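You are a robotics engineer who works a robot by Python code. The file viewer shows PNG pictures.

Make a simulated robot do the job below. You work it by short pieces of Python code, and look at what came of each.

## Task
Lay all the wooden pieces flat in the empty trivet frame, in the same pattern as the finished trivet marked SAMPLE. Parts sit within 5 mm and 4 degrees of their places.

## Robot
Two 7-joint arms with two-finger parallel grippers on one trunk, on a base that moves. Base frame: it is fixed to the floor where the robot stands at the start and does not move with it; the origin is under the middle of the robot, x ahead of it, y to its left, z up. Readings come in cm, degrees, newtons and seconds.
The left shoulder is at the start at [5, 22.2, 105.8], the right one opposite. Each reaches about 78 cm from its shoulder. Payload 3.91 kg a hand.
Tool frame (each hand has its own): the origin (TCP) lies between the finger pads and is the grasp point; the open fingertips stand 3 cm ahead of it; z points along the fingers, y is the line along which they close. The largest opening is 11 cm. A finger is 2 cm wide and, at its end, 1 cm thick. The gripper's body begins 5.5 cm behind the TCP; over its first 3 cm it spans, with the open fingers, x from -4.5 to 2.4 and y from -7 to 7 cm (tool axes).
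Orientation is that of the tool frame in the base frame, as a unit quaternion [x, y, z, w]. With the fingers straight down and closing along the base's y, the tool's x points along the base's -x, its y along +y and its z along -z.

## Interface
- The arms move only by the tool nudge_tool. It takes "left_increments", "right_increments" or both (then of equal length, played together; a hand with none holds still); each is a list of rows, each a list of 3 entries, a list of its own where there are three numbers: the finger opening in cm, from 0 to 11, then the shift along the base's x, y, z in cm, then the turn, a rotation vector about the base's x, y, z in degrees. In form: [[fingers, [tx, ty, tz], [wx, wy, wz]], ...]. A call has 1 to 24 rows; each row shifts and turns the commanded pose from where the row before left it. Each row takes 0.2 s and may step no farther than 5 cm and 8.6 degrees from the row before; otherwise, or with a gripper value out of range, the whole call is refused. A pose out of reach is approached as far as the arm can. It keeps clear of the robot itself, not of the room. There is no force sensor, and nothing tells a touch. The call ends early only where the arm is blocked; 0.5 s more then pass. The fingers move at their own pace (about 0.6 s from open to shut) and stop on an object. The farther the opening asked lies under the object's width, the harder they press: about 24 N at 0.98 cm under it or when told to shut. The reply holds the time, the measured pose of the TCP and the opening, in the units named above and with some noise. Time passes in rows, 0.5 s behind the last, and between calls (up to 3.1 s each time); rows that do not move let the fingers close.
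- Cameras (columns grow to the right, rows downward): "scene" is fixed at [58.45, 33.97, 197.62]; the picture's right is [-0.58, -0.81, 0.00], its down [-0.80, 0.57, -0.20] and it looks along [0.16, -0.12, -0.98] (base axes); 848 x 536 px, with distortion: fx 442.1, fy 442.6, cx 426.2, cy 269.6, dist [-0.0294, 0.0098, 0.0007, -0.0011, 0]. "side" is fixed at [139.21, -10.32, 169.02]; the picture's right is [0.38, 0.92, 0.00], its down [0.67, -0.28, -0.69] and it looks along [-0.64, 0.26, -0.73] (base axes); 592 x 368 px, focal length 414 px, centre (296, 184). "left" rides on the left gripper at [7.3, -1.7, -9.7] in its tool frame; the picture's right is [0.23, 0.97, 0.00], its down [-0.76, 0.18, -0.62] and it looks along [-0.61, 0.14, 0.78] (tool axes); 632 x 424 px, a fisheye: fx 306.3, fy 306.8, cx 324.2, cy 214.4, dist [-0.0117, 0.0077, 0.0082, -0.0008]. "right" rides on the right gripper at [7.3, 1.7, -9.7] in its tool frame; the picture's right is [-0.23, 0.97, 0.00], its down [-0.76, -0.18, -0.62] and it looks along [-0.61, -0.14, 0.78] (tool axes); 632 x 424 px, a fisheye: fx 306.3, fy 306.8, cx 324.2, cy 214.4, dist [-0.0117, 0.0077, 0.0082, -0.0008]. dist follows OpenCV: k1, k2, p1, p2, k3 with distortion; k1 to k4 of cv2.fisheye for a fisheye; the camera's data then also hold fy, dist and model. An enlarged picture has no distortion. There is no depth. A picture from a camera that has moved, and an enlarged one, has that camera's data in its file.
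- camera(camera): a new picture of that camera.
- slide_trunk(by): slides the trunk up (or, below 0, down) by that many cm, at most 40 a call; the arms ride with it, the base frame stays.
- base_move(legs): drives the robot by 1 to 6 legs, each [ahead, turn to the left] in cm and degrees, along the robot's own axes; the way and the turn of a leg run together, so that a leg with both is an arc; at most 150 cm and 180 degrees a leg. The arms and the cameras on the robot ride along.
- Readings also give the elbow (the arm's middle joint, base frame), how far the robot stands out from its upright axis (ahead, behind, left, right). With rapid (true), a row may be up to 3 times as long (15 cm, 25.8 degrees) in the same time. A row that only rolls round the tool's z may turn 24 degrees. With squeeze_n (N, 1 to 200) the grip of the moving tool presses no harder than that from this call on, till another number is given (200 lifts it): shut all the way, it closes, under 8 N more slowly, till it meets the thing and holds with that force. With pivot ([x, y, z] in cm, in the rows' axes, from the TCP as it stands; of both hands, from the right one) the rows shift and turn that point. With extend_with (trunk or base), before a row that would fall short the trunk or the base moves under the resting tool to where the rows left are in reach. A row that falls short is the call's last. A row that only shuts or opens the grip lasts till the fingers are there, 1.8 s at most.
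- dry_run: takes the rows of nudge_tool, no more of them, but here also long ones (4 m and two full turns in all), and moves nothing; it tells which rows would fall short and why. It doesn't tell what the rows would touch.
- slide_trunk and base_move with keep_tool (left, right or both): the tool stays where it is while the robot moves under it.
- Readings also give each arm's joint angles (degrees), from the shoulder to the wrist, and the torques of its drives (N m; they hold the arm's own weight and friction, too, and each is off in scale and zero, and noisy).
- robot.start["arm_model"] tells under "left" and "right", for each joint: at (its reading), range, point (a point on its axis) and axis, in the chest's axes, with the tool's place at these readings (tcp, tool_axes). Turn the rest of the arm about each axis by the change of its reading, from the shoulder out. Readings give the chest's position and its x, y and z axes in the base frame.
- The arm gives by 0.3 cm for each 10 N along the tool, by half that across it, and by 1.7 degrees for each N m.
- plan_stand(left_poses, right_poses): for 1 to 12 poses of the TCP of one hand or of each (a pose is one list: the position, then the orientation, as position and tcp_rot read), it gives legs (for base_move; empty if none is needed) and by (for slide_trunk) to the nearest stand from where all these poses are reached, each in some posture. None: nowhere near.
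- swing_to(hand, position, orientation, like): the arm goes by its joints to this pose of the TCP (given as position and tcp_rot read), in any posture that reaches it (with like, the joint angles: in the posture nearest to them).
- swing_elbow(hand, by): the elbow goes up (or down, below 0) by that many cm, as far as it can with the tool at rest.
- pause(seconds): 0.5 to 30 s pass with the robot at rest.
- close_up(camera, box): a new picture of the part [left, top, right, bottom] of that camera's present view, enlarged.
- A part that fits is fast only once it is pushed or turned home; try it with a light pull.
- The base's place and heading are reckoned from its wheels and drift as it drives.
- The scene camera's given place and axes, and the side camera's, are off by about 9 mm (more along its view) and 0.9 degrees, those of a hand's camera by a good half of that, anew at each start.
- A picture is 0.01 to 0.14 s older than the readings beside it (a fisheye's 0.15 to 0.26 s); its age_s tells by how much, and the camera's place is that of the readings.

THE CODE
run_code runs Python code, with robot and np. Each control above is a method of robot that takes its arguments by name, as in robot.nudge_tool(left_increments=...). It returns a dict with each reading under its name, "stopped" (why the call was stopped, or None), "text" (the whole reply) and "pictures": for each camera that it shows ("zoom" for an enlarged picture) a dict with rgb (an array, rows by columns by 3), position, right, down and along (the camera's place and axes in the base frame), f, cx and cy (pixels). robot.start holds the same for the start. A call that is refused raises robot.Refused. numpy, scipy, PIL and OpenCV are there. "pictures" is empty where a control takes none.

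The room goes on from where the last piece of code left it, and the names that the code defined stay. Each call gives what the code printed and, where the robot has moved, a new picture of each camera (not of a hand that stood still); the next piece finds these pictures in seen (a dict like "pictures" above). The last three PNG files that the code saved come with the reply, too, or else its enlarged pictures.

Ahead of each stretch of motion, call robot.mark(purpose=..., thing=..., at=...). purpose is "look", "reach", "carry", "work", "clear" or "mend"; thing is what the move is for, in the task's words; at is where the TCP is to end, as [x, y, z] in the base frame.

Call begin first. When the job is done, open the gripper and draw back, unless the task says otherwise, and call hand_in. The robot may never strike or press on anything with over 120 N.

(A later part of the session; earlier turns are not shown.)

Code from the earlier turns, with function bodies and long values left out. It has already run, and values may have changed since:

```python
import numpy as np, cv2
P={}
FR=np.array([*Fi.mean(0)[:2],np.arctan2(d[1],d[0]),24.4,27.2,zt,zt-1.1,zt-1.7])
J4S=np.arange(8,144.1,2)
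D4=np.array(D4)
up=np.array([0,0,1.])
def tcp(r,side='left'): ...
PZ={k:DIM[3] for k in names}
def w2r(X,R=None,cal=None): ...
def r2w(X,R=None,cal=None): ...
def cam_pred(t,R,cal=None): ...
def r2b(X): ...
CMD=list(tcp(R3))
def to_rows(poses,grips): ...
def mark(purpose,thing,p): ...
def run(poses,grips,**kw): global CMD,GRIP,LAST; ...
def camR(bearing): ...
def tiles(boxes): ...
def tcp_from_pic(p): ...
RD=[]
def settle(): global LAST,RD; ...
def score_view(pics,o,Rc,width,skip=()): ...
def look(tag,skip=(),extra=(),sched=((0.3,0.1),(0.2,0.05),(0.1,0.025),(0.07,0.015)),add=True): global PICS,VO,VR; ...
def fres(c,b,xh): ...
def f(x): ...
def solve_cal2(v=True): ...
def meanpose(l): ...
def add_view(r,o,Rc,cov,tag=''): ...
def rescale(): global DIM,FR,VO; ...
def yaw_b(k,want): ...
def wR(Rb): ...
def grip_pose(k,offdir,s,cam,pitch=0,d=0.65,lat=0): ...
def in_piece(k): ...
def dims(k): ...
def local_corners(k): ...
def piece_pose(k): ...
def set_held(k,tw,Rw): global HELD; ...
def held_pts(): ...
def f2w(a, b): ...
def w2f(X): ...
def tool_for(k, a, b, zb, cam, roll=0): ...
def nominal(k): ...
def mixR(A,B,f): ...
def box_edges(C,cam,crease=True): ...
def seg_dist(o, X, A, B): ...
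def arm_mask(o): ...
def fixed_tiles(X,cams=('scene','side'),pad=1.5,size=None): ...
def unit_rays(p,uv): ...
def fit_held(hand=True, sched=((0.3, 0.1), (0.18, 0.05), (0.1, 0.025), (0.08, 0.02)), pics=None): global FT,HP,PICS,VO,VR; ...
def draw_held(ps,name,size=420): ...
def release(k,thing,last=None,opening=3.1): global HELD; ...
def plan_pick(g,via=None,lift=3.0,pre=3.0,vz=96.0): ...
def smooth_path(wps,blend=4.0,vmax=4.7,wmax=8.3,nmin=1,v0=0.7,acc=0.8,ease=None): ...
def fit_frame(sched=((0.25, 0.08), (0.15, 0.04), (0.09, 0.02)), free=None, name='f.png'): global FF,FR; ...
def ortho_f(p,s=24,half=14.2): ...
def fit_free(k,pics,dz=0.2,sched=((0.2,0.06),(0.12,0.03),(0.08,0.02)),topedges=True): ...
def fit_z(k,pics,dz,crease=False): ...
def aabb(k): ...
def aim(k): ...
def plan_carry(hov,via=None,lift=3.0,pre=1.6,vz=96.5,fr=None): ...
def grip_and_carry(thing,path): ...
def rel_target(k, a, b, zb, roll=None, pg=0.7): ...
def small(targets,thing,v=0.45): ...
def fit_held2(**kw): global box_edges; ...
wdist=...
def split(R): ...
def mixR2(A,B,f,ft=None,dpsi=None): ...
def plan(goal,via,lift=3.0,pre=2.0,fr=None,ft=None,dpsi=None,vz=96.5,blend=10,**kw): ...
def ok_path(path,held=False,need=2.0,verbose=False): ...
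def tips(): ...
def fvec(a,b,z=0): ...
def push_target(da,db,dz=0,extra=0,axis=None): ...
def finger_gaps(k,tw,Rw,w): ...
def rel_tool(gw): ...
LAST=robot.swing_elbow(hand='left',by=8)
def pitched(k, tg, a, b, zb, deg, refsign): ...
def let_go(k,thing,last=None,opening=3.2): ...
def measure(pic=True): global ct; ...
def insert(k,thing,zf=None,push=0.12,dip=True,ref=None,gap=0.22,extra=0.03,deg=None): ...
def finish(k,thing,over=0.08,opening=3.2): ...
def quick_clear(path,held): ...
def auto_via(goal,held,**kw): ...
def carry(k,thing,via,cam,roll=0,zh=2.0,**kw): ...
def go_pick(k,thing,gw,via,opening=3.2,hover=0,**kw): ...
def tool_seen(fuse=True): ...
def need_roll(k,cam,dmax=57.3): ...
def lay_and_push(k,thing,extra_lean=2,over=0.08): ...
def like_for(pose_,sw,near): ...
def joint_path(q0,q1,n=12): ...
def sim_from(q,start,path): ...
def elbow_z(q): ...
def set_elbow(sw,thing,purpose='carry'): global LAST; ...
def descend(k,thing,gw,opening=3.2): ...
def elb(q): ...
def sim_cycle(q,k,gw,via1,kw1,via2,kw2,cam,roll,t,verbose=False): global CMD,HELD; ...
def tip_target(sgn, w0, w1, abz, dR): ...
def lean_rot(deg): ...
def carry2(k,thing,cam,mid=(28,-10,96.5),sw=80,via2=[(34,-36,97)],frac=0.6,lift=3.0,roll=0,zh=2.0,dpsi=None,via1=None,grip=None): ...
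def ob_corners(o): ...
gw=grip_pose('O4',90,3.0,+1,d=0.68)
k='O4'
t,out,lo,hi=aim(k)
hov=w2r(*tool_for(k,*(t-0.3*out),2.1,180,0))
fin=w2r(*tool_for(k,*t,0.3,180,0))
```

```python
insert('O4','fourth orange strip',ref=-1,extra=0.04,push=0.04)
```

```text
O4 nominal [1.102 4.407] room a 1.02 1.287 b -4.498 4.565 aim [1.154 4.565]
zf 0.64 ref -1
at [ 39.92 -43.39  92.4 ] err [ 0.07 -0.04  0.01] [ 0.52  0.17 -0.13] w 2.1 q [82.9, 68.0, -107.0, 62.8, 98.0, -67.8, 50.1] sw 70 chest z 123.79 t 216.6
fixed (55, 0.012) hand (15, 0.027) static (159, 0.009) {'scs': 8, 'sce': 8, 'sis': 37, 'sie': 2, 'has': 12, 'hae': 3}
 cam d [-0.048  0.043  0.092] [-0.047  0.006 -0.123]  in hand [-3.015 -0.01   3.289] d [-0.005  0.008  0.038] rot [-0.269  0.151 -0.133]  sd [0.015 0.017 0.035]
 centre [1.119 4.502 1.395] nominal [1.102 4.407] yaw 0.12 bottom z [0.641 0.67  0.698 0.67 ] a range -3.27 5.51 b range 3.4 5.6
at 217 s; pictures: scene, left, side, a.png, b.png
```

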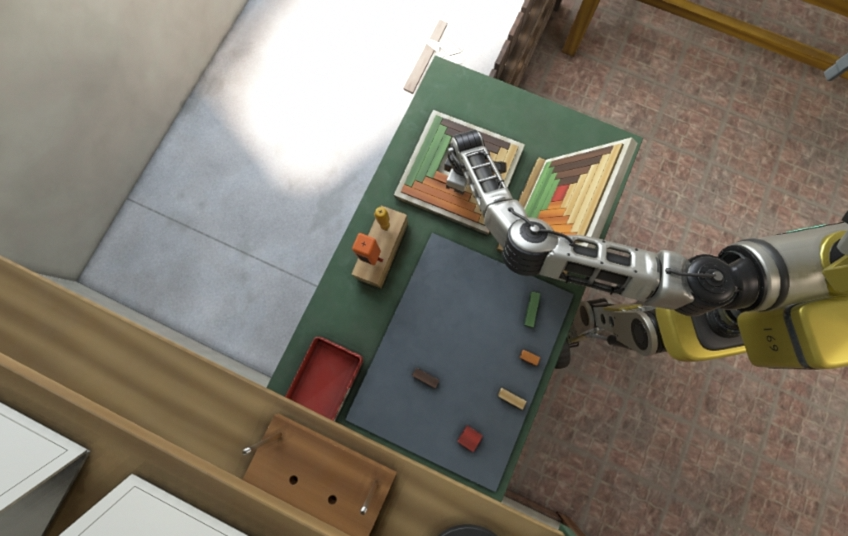

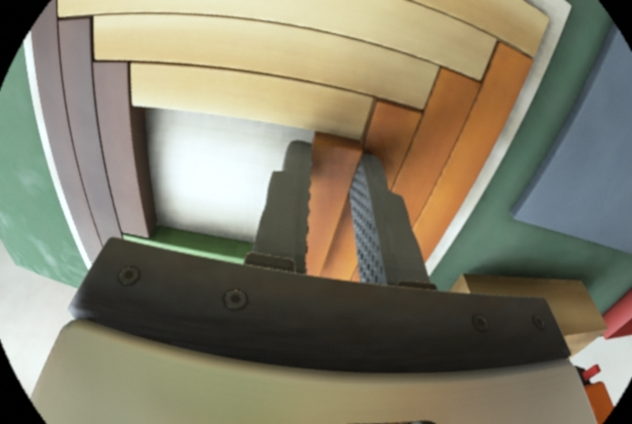

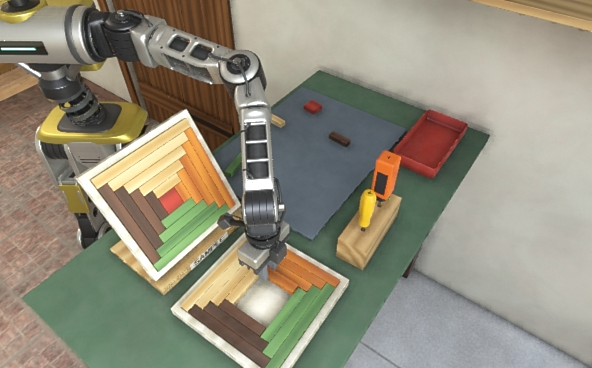

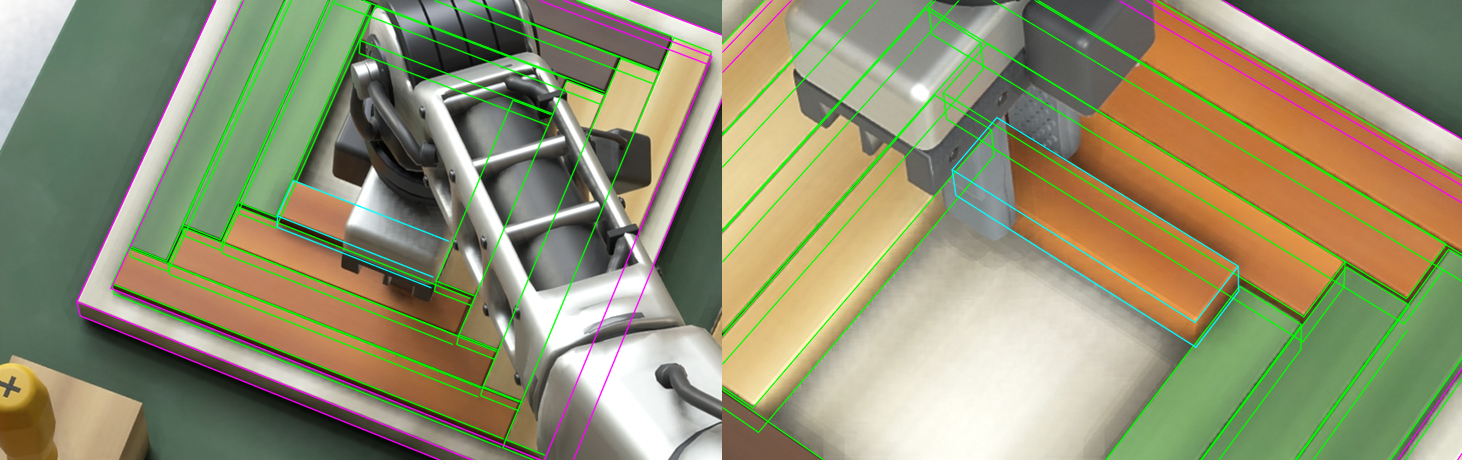

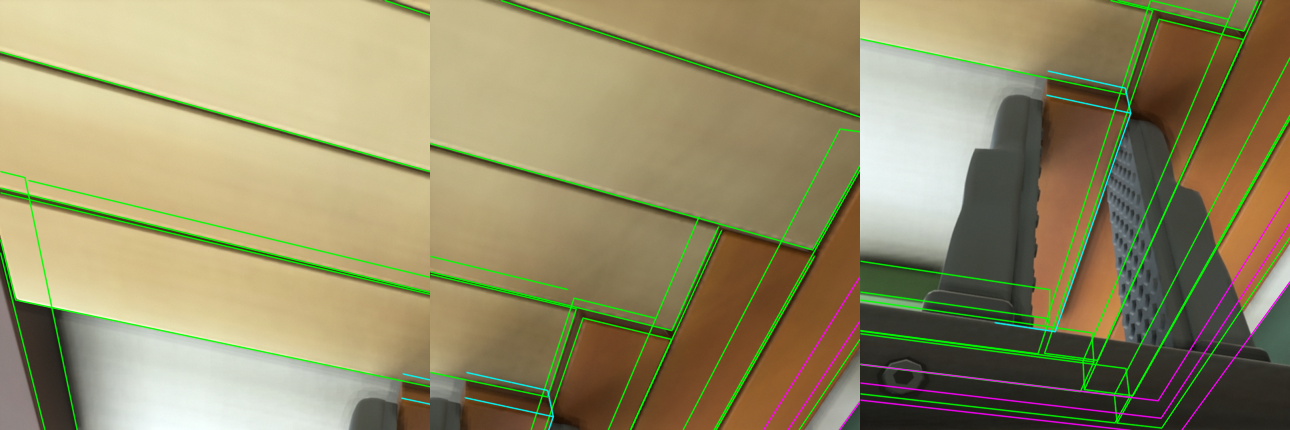

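```python
finish('O4','fourth orange strip',over=0.02)
k='G4'; print(k, r2b(w2r(np.r_[P[k][:2],PZ[k]])).round(2), round(yaw_b(k,90),1), PZ[k])
t,out,lo,hi=aim(k)
for s in (2.8,3.1):
    for pitch in (0,10,15,20):
        gw=grip_pose(k,90,s,+1,pitch=pitch,d=0.55); g=w2r(*gw); set_held(k,*gw)
        print(s,pitch,r2b(g[0])[0].round(1), round(wdist(g),1), [float(round(wdist(w2r(*tool_for(k,*t,0.8,90,r_))),2)) for r_ in (0,2,4)])
        if s==3.1:
            fin=w2r(*tool_for(k,*t,0.8,90,0)); rows=to_rows([(CMD[0]+4*up,CMD[1]),(fin[0]+2*up,fin[1]),fin],[3.2]*3); print(robot.dry_run(left_increments=rows)['text'][:200])
HELD=None
print(np.c_[J4S,D4][:40:3].round(1))
```

```text
O4 nominal [1.102 4.407] room a 1.02 1.287 b -4.498 4.565 aim [1.154 4.565]
gap 0.063
O4 nominal [1.102 4.407] room a 1.02 1.287 b -4.498 4.565 aim [1.154 4.565]
at [ 39.93 -43.19  92.43] err [0.03 0.07 0.04] [ 0.19  0.08 -0.15] w 2.1 q [82.8, 68.3, -107.0, 63.2, 98.0, -67.6, 50.2] sw 70 chest z 123.79 t 217.6
at [ 39.82 -43.09  92.34] err [-0.12  0.1  -0.05] [ 0.2   0.08 -0.12] w 3.17 q [82.8, 68.5, -107.0, 63.4, 97.9, -67.6, 50.2] sw 70 chest z 123.79 t 218.2
G4 [[  9.99 -21.02  88.83]] 100.9 88.83497881794175
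G4 nominal [ 4.407 -1.102] room a -2.285 4.592 b -1.193 -0.927 aim [ 4.592 -1.06 ]
2.8 0 [  9.5 -18.3  91.3] 26.0 [59.05, 58.3, 57.56]
2.8 10 [  9.4 -17.8  91.2] 27.5 [58.1, 57.35, 56.61]
2.8 15 [  9.3 -17.5  91.2] 28.6 [57.78, 57.04, 56.3]
2.8 20 [  9.3 -17.3  91.1] 29.8 [57.56, 56.84, 56.12]
3.1 0 [  9.4 -18.   91.3] 26.1 [58.96, 58.21, 57.47]
every row is in reach
3.1 10 [  9.3 -17.5  91.2] 27.7 [58.03, 57.28, 56.53]
every row is in reach
3.1 15 [  9.3 -17.2  91.2] 28.8 [57.72, 56.97, 56.24]
every row is in reach
3.1 20 [  9.2 -17.   91.1] 30.0 [57.51, 56.79, 56.07]
every row is in reach
[[ 8.  58.7]
 [14.  58.6]
 [20.  58.4]
 [26.  58. ]
 [32.  57.4]
 [38.  56.7]
 [44.  55.8]
 [50.  54.8]
 [56.  53.6]
 [62.  52.3]
 [68.  50.8]
 [74.  49.2]
 [80.  47.4]
 [86.  45.6]]
at 218 s; pictures: scene, left, side
```

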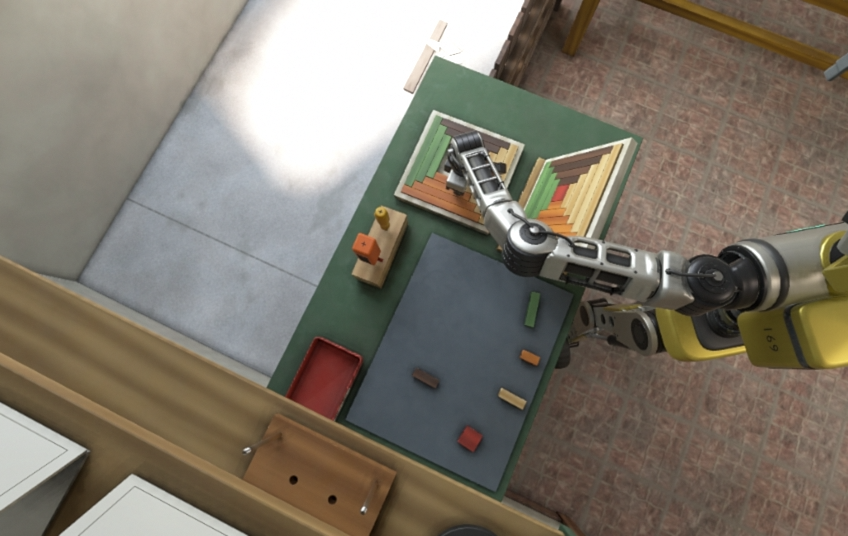

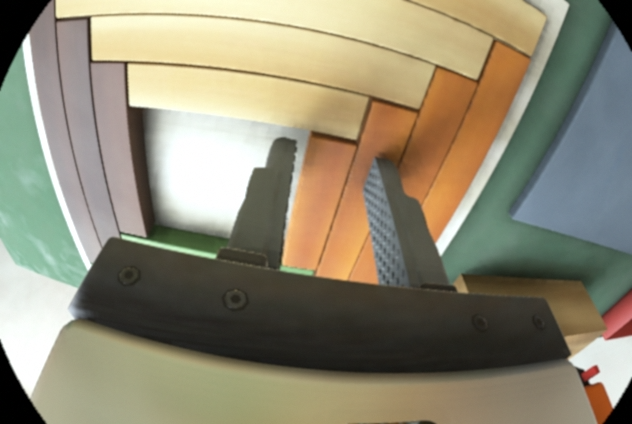

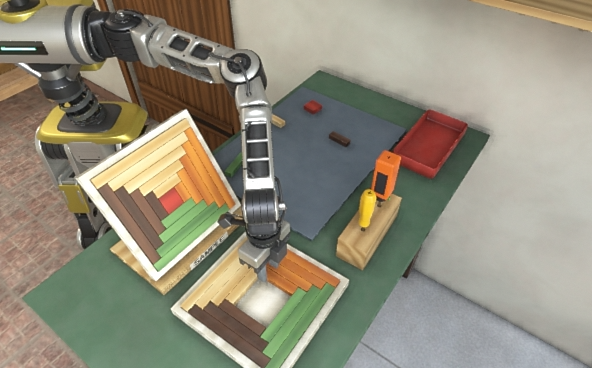

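```python
q=np.array(LAST['left_joint angles'])
for cam,camp in ((1,90),(-1,270)):
    gw=grip_pose(k,90,3.1,cam,pitch=15,d=0.55); print(cam)
    sim_cycle(q,k,gw,[(32,-28,97),(21,-15,96)],dict(pre=[0.3,0.5,2.6]),[(20,-13,96.3),(33,-27,97)],dict(lift=[0.4,0.6,2.8],pre=[-0.4,0,1.6]),camp,1,None)
```

```text
1
 pick [  71.  145. -127.  129.   87.  -33.  -51.] [72, 77, 78, 74, 53] margin 0.0 [((6.9, 0), ('upper', 'sample')), ((7.1, 6), ('hand', 'sample')), ((7.2, 5), ('hand', 'stand'))]
G4 nominal [ 4.407 -1.102] room a -2.285 4.592 b -1.193 -0.927 aim [ 4.592 -1.06 ]
 carry 17 [ 70.  58. -88.  31. 111. -66. -67.] [49, 57, 64, 72, 78, 79] 78 margin 0.0 wd 57.5 [((3.1, 16), ('upper', 'sample')), ((5.2, 10), ('hand', 'yellow')), ((5.8, 16), ('hand', 'block')), ((6.0, 6), ('piece', 'stand'))]
-1
 pick [  71.  146. -127.  129.   86.  -33.  129.] [72, 76, 78, 76, 72, 49] margin 0.0 [((6.9, 0), ('upper', 'sample')), ((8.1, 16), ('hand', 'sample')), ((8.4, 5), ('hand', 'stand'))]
G4 nominal [ 4.407 -1.102] room a -2.285 4.592 b -1.193 -0.927 aim [ 4.592 -1.06 ]
 carry 17 [ 70.  58. -88.  31. 111. -66. 113.] [49, 57, 64, 72, 78, 79] 78 margin 0.0 wd 57.5 [((3.1, 16), ('upper', 'sample')), ((5.2, 10), ('hand', 'yellow')), ((6.0, 6), ('piece', 'stand')), ((6.5, 5), ('piece', 'sample'))]
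at 218 s; pictures: none, as the robot has not moved
```

```python
gw=grip_pose('G4',90,3.0,+1,pitch=15,d=0.55)
go_pick('G4','fourth green strip',gw,[(32,-28,97),(21,-15,96)],hover=1.3,pre=[0.4,0.4,1.4])
```

```text
finger gaps [((6.62, 'O2'), 0.5), ((6.67, 'O2'), 0.5)] wrist 28.1
rows 15 q end [  68.  147. -124.  131.   89.  -33.  -52.] J2max 147.0 J4 64.0 131.0 J7 -54.0 50.0 sw [72, 78, 76, 57] 48
 clear [((6.9, 0), ('upper', 'sample')), ((7.1, 6), ('hand', 'sample')), ((7.3, 5), ('hand', 'stand')), ((8.2, 4), ('hand', 'brace'))] low z [90.6, 92.4, 92.8, 93.1, 93.4, 93.6, 93.5, 93.3, 93.0, 92.6, 92.0, 91.4, 91.0, 90.2, 89.3]
  every row is in reach
at [  9.31 -17.06  92.55] err [-0.1   0.23  0.07] [ 0.31 -0.17  0.08] w 3.17 q [59.5, 142.7, -122.7, 131.0, 92.9, -24.6, -52.4] sw 39 chest z 123.71 t 221.7
view n 63 med 0.0037 inl 0.94 d [-0.051  0.199 -0.254] [-0.282 -0.885 -0.153] sd [0.124 0.125 0.097 0.625 0.584 0.135]
cal t [ 0.624 -0.384 -0.459] psi -0.171 s -0.0024 he [-0.423 -0.373  0.373] [-0.377 -0.48   0.027]
   G4 at [ 0.059  0.016 -0.345 -0.615 -0.769 -0.251]
G4 tip along/lat/z [ 3.07  -0.147  0.76 ] yaw -0.1 tilt [-15.031  -0.364]
[((6.59, 'O2'), 0.63), ((6.57, 'O2'), 0.34)]
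frame moved [0. 0.] 0.0
   C11 off [-0.01  -0.053] yaw 0.02
   O10 off [ 0.041 -0.01 ] yaw 0.15
   G10 off [ 0.054 -0.031] yaw 0.02
   B9 off [-0.085 -0.07 ] yaw 0.06
   C9 off [-0.078 -0.041] yaw 0.11
   O8 off [-0.051  0.076] yaw 0.02
   G8 off [ 0.009 -0.003] yaw 0.27
   B7 off [ 0.031 -0.067] yaw 0.13
   C7 off [-0.084  0.027] yaw 0.06
   O6 off [0.052 0.095] yaw 0.17
   G6 off [ 0.152 -0.086] yaw 0.16
   B5 off [-0.074 -0.055] yaw 0.12
   C5 off [-0.072 -0.032] yaw 0.4
   O4 off [0.051 0.075] yaw -0.36
at 222 s; pictures: scene, left, side, f.png
```

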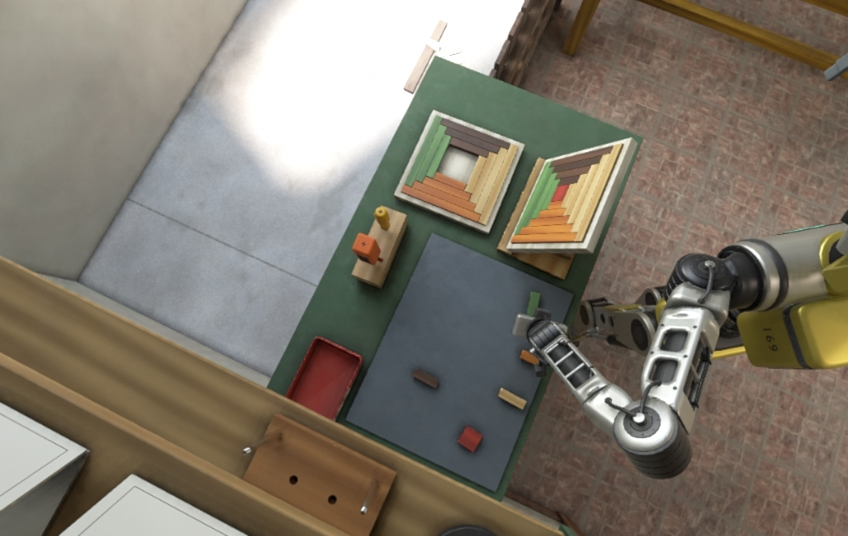

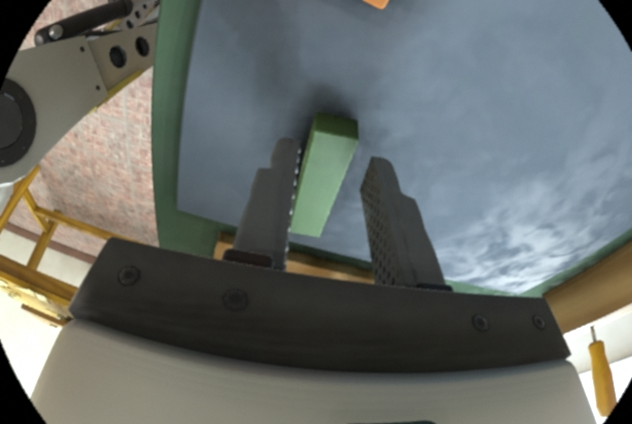

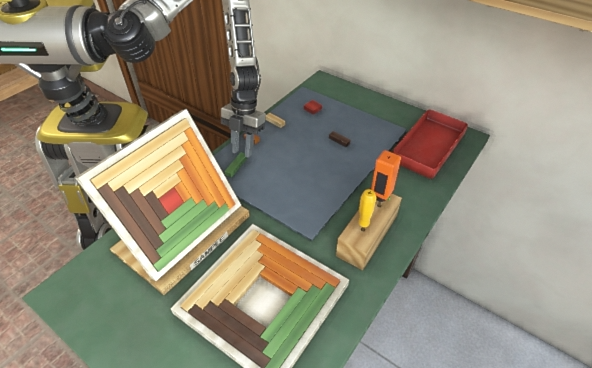

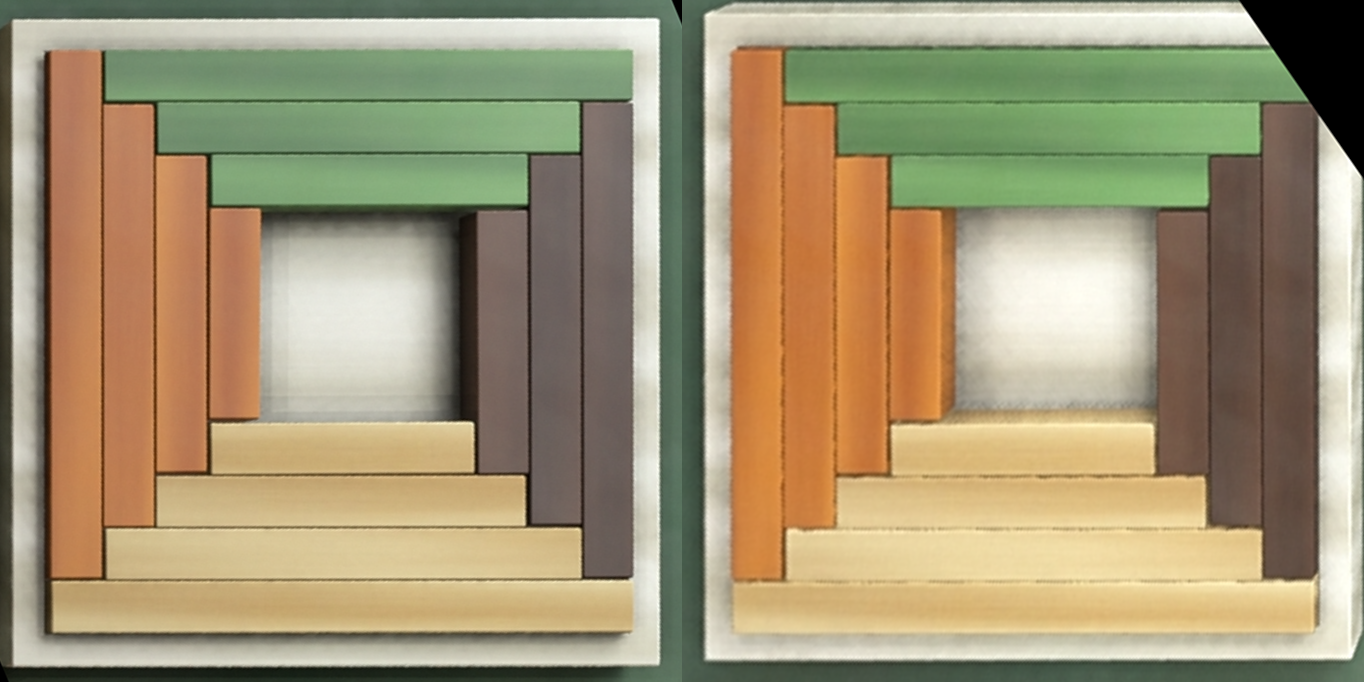

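```python
P['G8'][:2]=f2w(8.814+0.12,-1.102-0.004); P['G8'][2]=FR[2]+np.pi/2
descend('G4','fourth green strip',gw)
print(need_roll('G4',90,57.45))
```

```text
at [  9.14 -17.39  91.22] err [-0.04  0.01  0.03] [ 0.41 -0.27  0.12] w 3.17 q [56.5, 137.7, -125.0, 129.8, 89.8, -18.3, -48.2] sw 33 chest z 123.83 t 223.0
view n 53 med 0.0054 inl 0.92 d [-0.082  0.129 -0.377] [-0.403 -1.248 -0.355] sd [0.132 0.145 0.139 0.775 0.757 0.26 ]
cal t [ 0.624 -0.385 -0.453] psi -0.169 s -0.0024 he [-0.422 -0.374  0.37 ] [-0.377 -0.48   0.025]
   G4 at [ 0.003  0.183 -0.43  -0.81  -0.983 -0.477]
G4 tip along/lat/z [ 2.894  0.059 -0.589] yaw -0.17 tilt [-15.086  -0.332]
[((6.71, 'O2'), 0.42), ((6.78, 'O2'), 0.54)]
G4 nominal [ 4.407 -1.102] room a -2.284 4.587 b -1.192 -1.008 aim [ 4.587 -1.1  ]
2
at 223 s; pictures: scene, left, side, 1093_zoom.png, 1094_zoom.png, 1095_zoom.png
```

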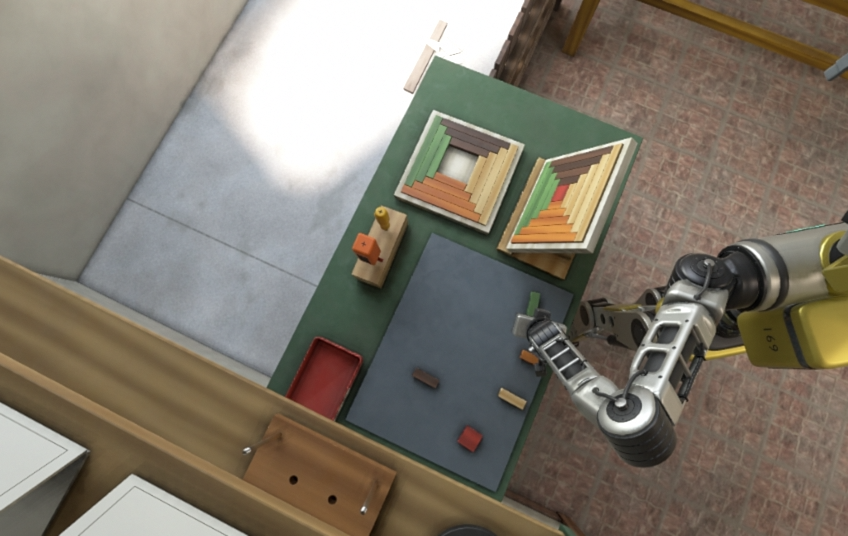

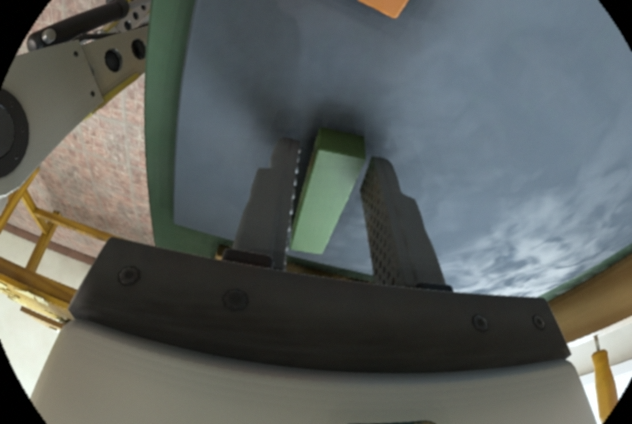

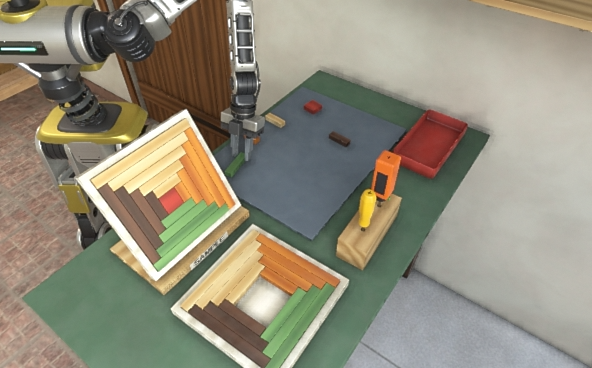

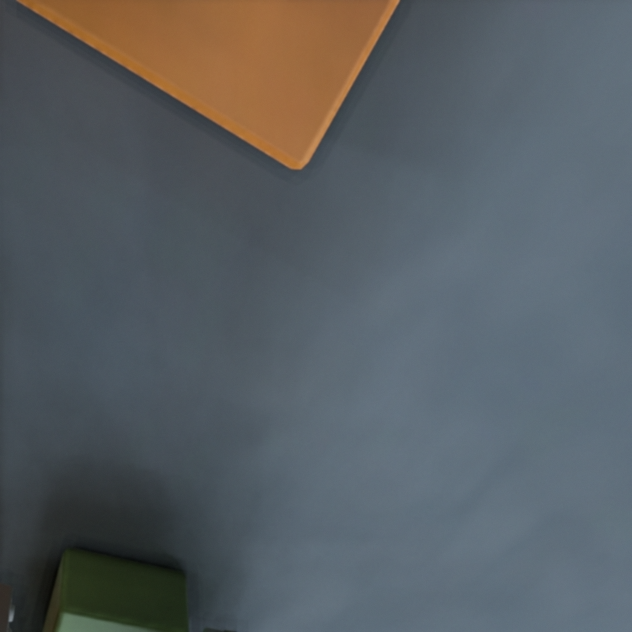

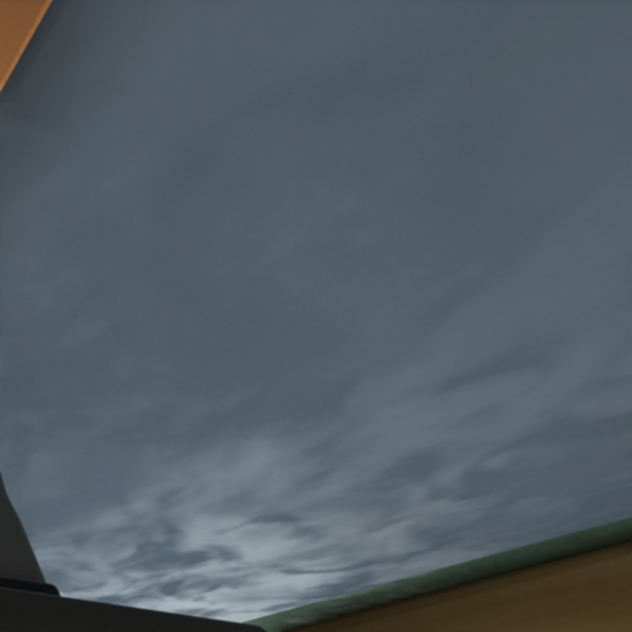

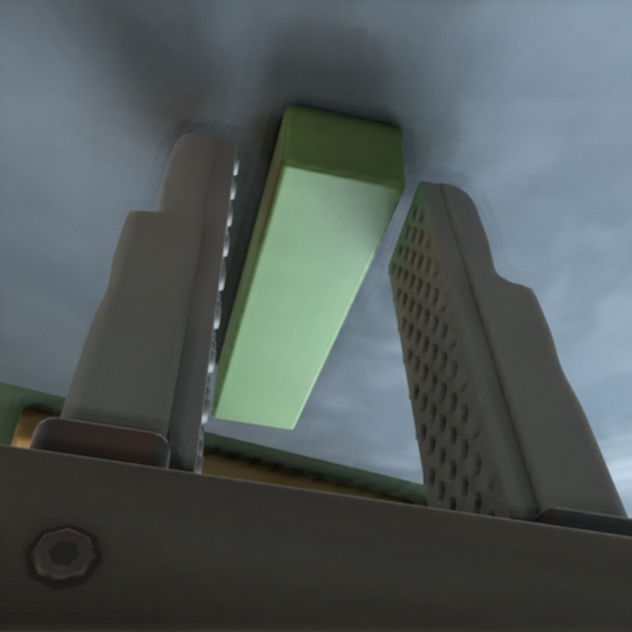

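```python
carry2('G4','fourth green strip',90,mid=(26,-14,96.3),sw=79,via2=[(35,-32,96.8)],frac=0.4,lift=[0.3,0.5,2.9],roll=1.3,zh=2.1)
```

```text
G4 nominal [ 4.407 -1.102] room a -2.284 4.587 b -1.192 -1.008 aim [ 4.587 -1.1  ]
held [-2.756  0.     3.894] wrist 56.6 57.3
rows 8 q end [  67.  128. -105.   99.  119.  -50.  -74.] J2max 143.0 J4 99.0 130.0 J7 -74.0 -54.0 sw [35, 52] 56
 clear [((6.4, 0), ('piece', 'stand')), ((8.4, 2), ('piece', 'sample')), ((10.6, 0), ('piece', 'brace')), ((11.6, 3), ('fore', 'shelf'))] low z [88.6, 90.3, 90.8, 91.4, 91.8, 92.1, 92.4, 92.5]
  every row is in reach
at [  9.16 -17.38  91.25] err [-0.03  0.02  0.07] [ 0.45 -0.32 -0.39] w 2.08 q [56.5, 137.8, -124.9, 129.8, 90.2, -18.5, -49.0] sw 33 chest z 123.83 t 224.0
at [ 25.9  -14.09  96.32] err [-0.04 -0.13  0.02] [ 0.38 -0.19  0.18] w 2.08 q [61.8, 128.1, -103.2, 99.3, 122.2, -46.9, -75.4] sw 52 chest z 123.81 t 226.0
elbow by -8.7 [  91.  133. -108.   99.  101.  -66.  -67.]
None [88.9, 133.2, -107.2, 99.5, 101.7, -64.9, -66.8] 77 [-0.04 -0.11 -0.01]
rows 13 q end [  77.   58. -106.   32.  124.  -62.  -68.] J2max 131.0 J4 32.0 99.0 J7 -68.0 -48.0 sw [77, 78, 71, 65] 65
 clear [((3.6, 12), ('upper', 'sample')), ((5.9, 6), ('hand', 'yellow')), ((5.9, 12), ('hand', 'block')), ((7.0, 2), ('piece', 'stand'))] low z [92.5, 92.6, 92.7, 92.8, 92.8, 92.7, 92.5, 92.2, 91.9, 91.7, 91.0, 89.9, 88.1]
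  every row is in reach
at [ 46.14 -45.09  93.79] err [0.08 0.02 0.05] [ 0.36 -0.26 -0.17] w 2.07 q [78.4, 61.4, -103.3, 38.5, 118.9, -62.3, -64.2] sw 69 chest z 124.07 t 230.3
fixed (48, 0.003) hand (45, 0.008) static (220, 0.011) {'sis': 37, 'sie': 11, 'has': 20, 'hae': 25}
 cam d [-0.034  0.02  -0.077] [ 0.085  0.015 -0.009]  in hand [-2.838 -0.009  4.025] d [-0.082 -0.009  0.131] rot [ 0.029  0.885 -0.044]  sd [0.014 0.015 0.021]
 centre [ 4.318 -1.159  2.729] nominal [ 4.407 -1.102] yaw -0.17 bottom z [2.057 1.889 1.951 2.12 ] a range 3.21 5.43 b range -5.56 3.24
at 231 s; pictures: scene, left, side, a.png, b.png
```

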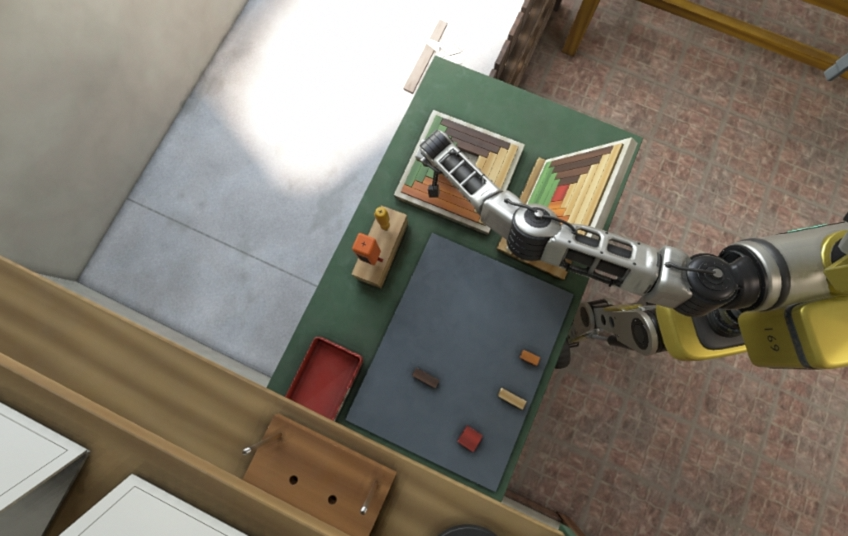

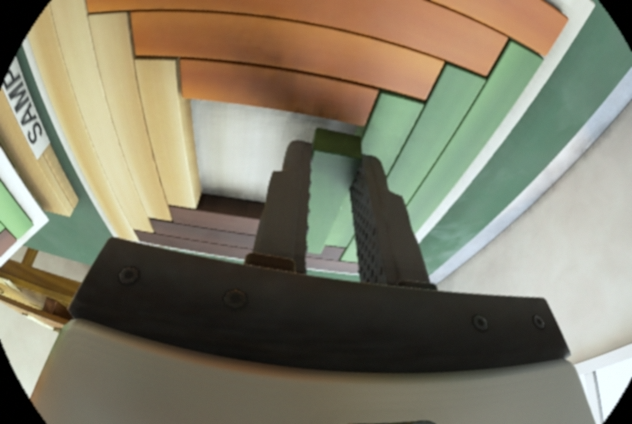

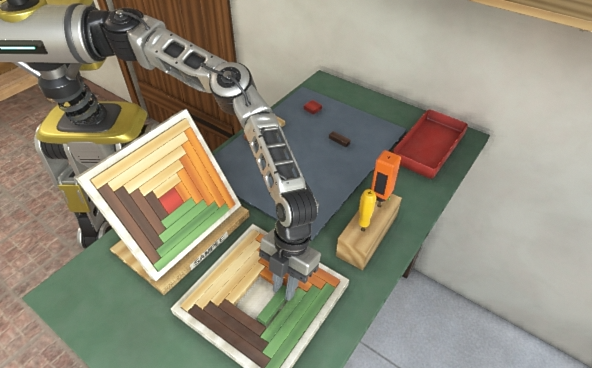

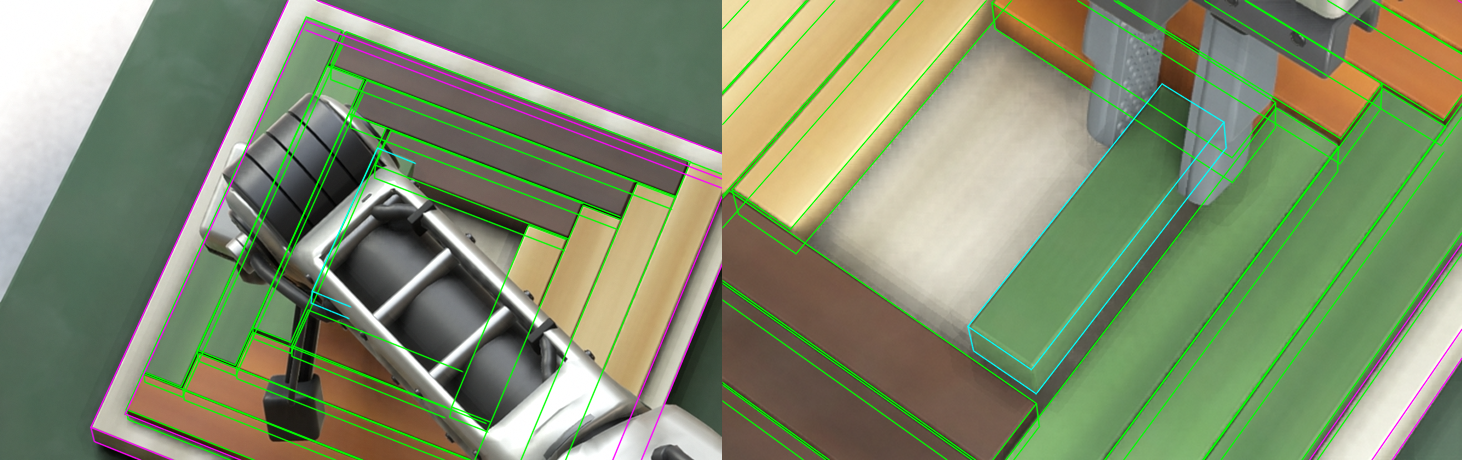

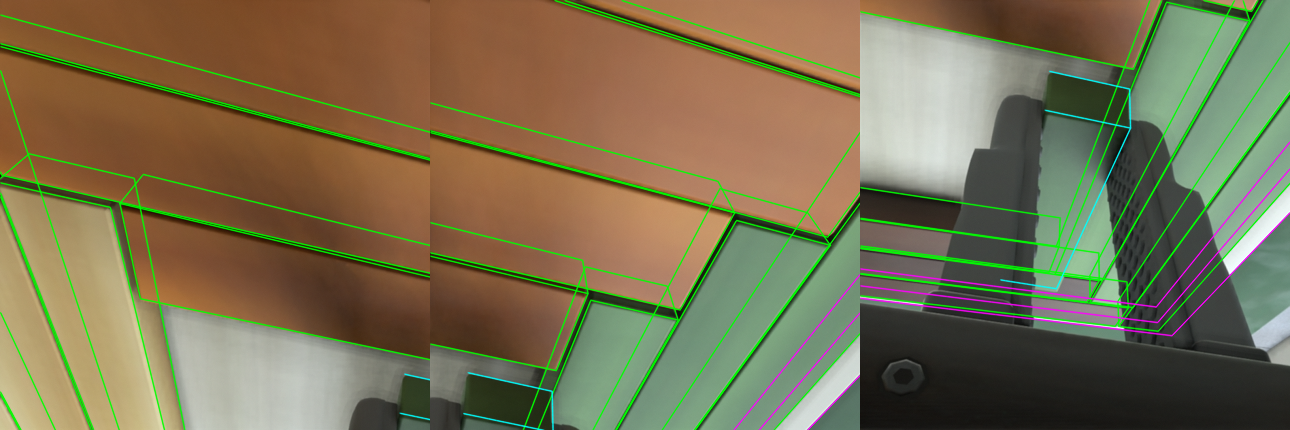

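```python
insert('G4','fourth green strip',zf=0.82,ref=+1,extra=0.06,push=0.04)
```

```text
G4 nominal [ 4.407 -1.102] room a -2.284 4.587 b -1.192 -1.008 aim [ 4.587 -1.1  ]
zf 0.82 ref 1
at [ 46.21 -44.75  92.6 ] err [-0.19  0.03  0.11] [-0.   -0.09 -0.19] w 2.07 q [75.3, 60.1, -101.3, 35.0, 121.1, -61.9, -67.1] sw 68 chest z 124.07 t 232.2
fixed (23, 0.001) hand (13, 0.031) static (182, 0.013) {'sis': 18, 'sie': 5, 'has': 8, 'hae': 5}
 cam d [ 0.106 -0.031 -0.002] [ 0.071 -0.02  -0.02 ]  in hand [-2.746 -0.028  4.07 ] d [ 0.092 -0.019  0.045] rot [-0.06   0.265 -0.039]  sd [0.028 0.029 0.052]
 centre [ 4.486 -0.941  1.62 ] nominal [ 4.407 -1.102] yaw 0.02 bottom z [0.82  0.915 0.971 0.876] a range 3.39 5.58 b range -5.33 3.45
at 233 s; pictures: scene, left, side, a.png, b.png
```

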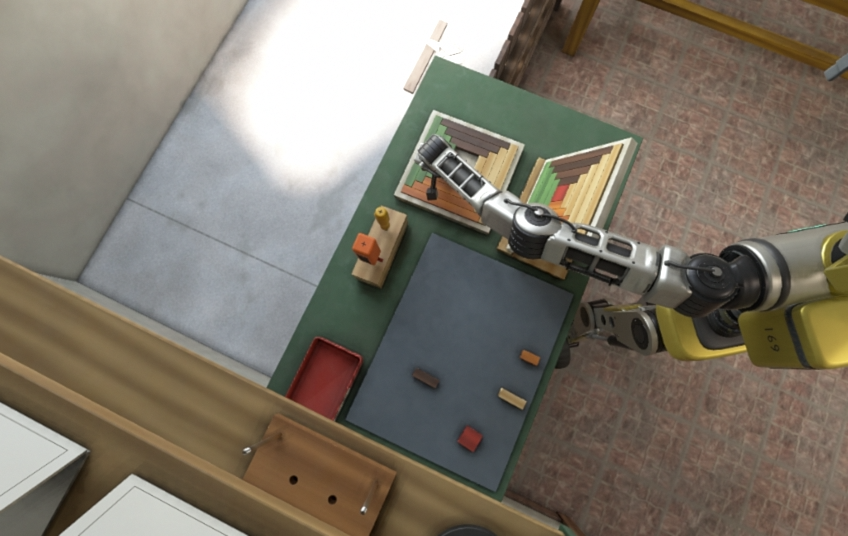

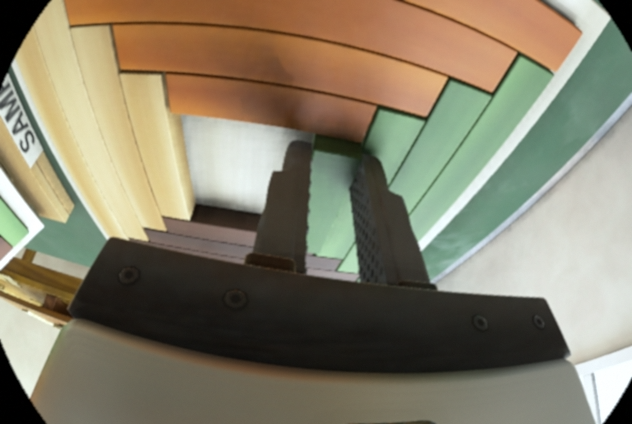

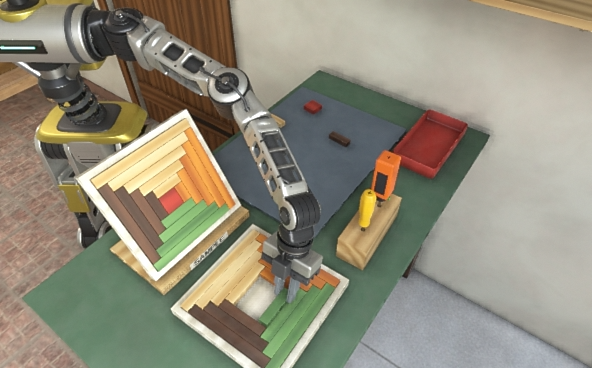

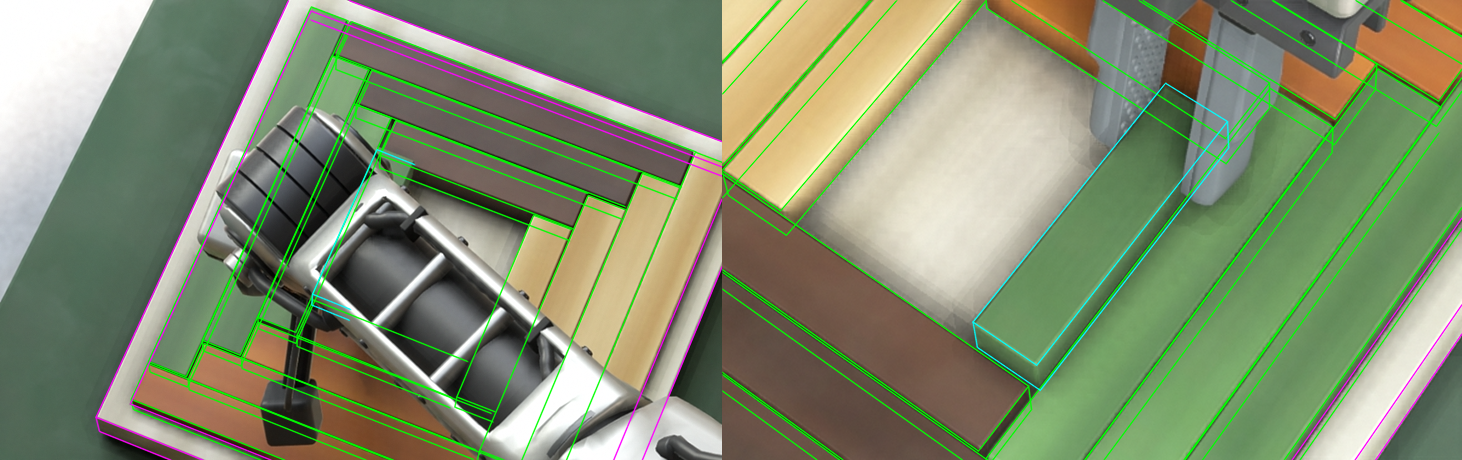

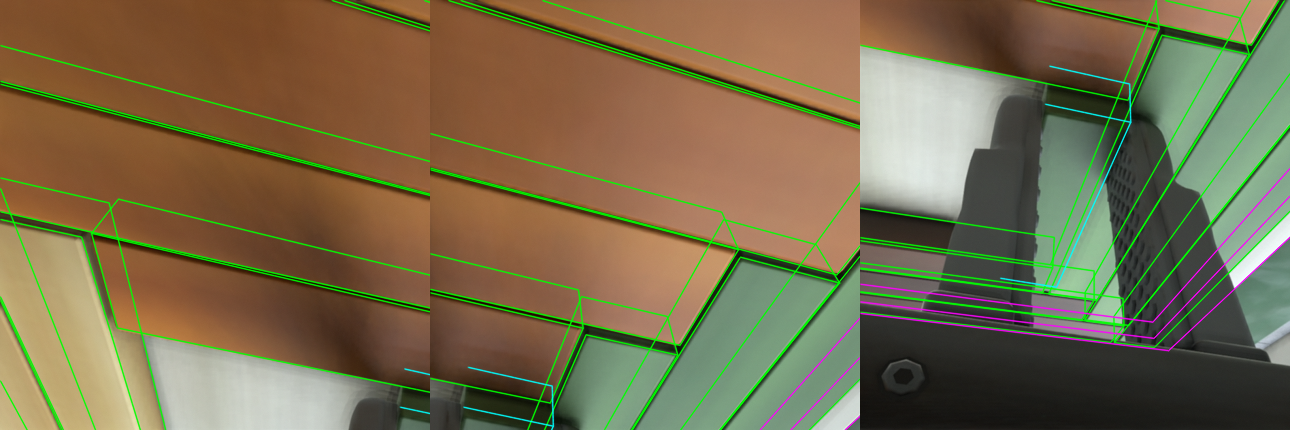

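```python
finish('G4','fourth green strip',over=0.05); P['G4'][:2]=f2w(4.55,-1.05); settle(); fit_frame(free=['G4','O4'],sched=((0.2,0.06),(0.12,0.03),(0.09,0.02))); print(tips())
```

```text
G4 nominal [ 4.407 -1.102] room a -2.284 4.587 b -1.192 -1.008 aim [ 4.587 -1.1  ]
gap 0.101
G4 nominal [ 4.407 -1.102] room a -2.284 4.587 b -1.192 -1.008 aim [ 4.587 -1.1  ]
at [ 46.25 -44.76  92.61] err [-0.28 -0.03  0.12] [-0.16  0.12 -0.11] w 2.07 q [75.1, 59.6, -101.0, 33.8, 121.4, -62.6, -67.7] sw 68 chest z 124.07 t 233.2
at [ 46.52 -44.76  92.56] err [-0.05  0.1   0.07] [ 0.46 -0.22 -0.22] w 3.17 q [75.2, 59.3, -101.1, 33.5, 121.1, -62.4, -67.7] sw 68 chest z 124.07 t 233.9
frame moved [0.013 0.004] 0.02
   G4 off [-0.122  0.036] yaw 0.61
   O4 off [0.064 0.085] yaw -0.23
[[6.322 2.042 1.874]
 [7.222 2.041 1.901]
 [3.154 2.046 1.778]
 [2.254 2.047 1.751]]
at 234 s; pictures: scene, left, side, f.png
```

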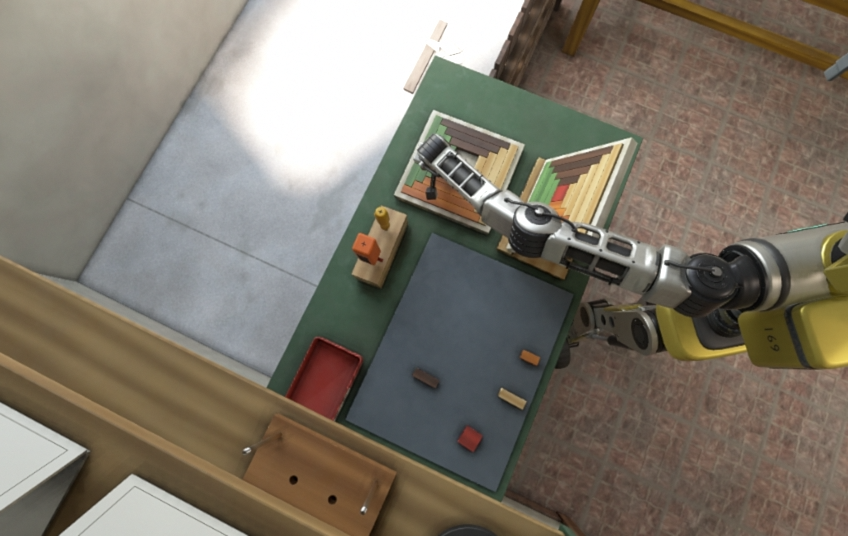

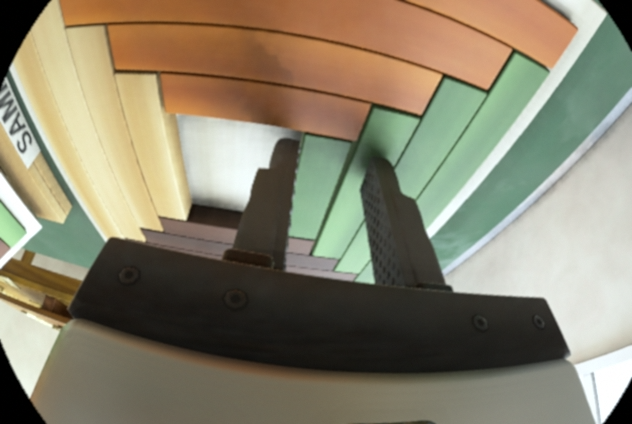

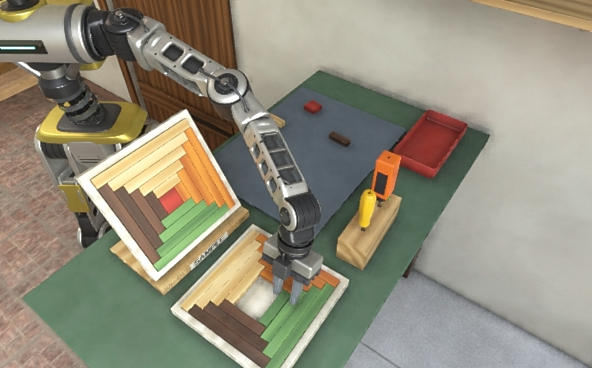

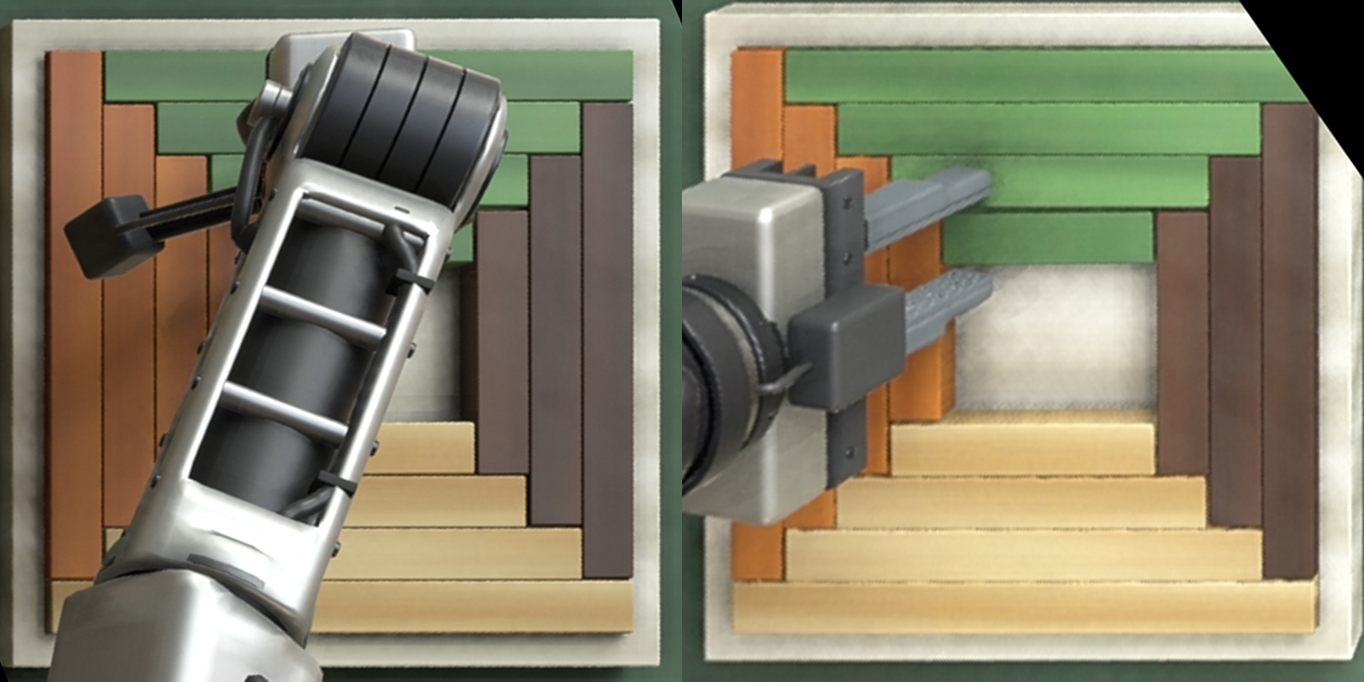

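```python
FR[:3]=[94.717-0.003,-0.018-0.002,FR[2]-np.radians(0.02)]
pts=[(3.6,(2.85,1.5,1.8),3),(4.1,(2.7,0.7,1.6),6),(4.5,(2.7,-0.1,1.3),8),(4.5,(2.95,-0.3,1.2),8),(4.5,(3.25,-0.3,1.19),8),(4.5,(3.43,-0.3,1.19),8),(4.5,(3.52,-0.3,1.19),8)]
path=[tip_target(-1,3.2,w_,abz,lean_rot(d_)) for w_,abz,d_ in pts]
T=path[-1]; print(wdist(T), w2f(r2w(*T)[1].apply([[x,s*2.25,3] for s in (1,-1) for x in (-1,1)])+r2w(*T)[0]).round(2).tolist())
if ok_path(path):
    mark('work','fourth green strip',path[-1][0]); run(path,[w_ for w_,_,_ in pts]); settle(); print(tips())
    P['G4'][:2]=f2w(4.55,-1.07); P['G4'][2]=FR[2]+np.pi/2; fit_frame(free=['G4'],sched=((0.2,0.06),(0.12,0.03),(0.09,0.02)))
```

```text
56.09985704461076 [[7.89, -1.38, 2.14], [7.97, 0.54, 1.59], [3.45, -1.39, 1.41], [3.53, 0.53, 0.86]]
rows 7 q end [  77.   60. -104.   42.  115.  -52.  -60.] J2max 63.0 J4 41.0 47.0 J7 -63.0 -57.0 sw [68, 68] 68
 clear [((4.6, 6), ('upper', 'sample')), ((6.6, 0), ('hand', 'block')), ((8.4, 0), ('hand', 'yellow')), ((9.4, 6), ('fore', 'sample'))] low z [89.2, 89.0, 88.7, 88.6, 88.6, 88.6, 88.6]
  every row is in reach
at [ 47.05 -47.1   92.22] err [-0.16  0.03  0.03] [-0.13 -0.26 -0.37] w 4.56 q [79.0, 60.5, -108.3, 42.4, 118.1, -50.9, -61.2] sw 65 chest z 123.91 t 236.1
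[[ 7.813 -0.33   1.896]
 [ 8.701 -0.331  2.043]
 [ 3.373 -0.323  1.164]
 [ 2.485 -0.322  1.018]]
frame moved [0.008 0.003] 0.0
   G4 off [0.113 0.067] yaw -0.79
at 237 s; pictures: scene, left, side, f.png
```

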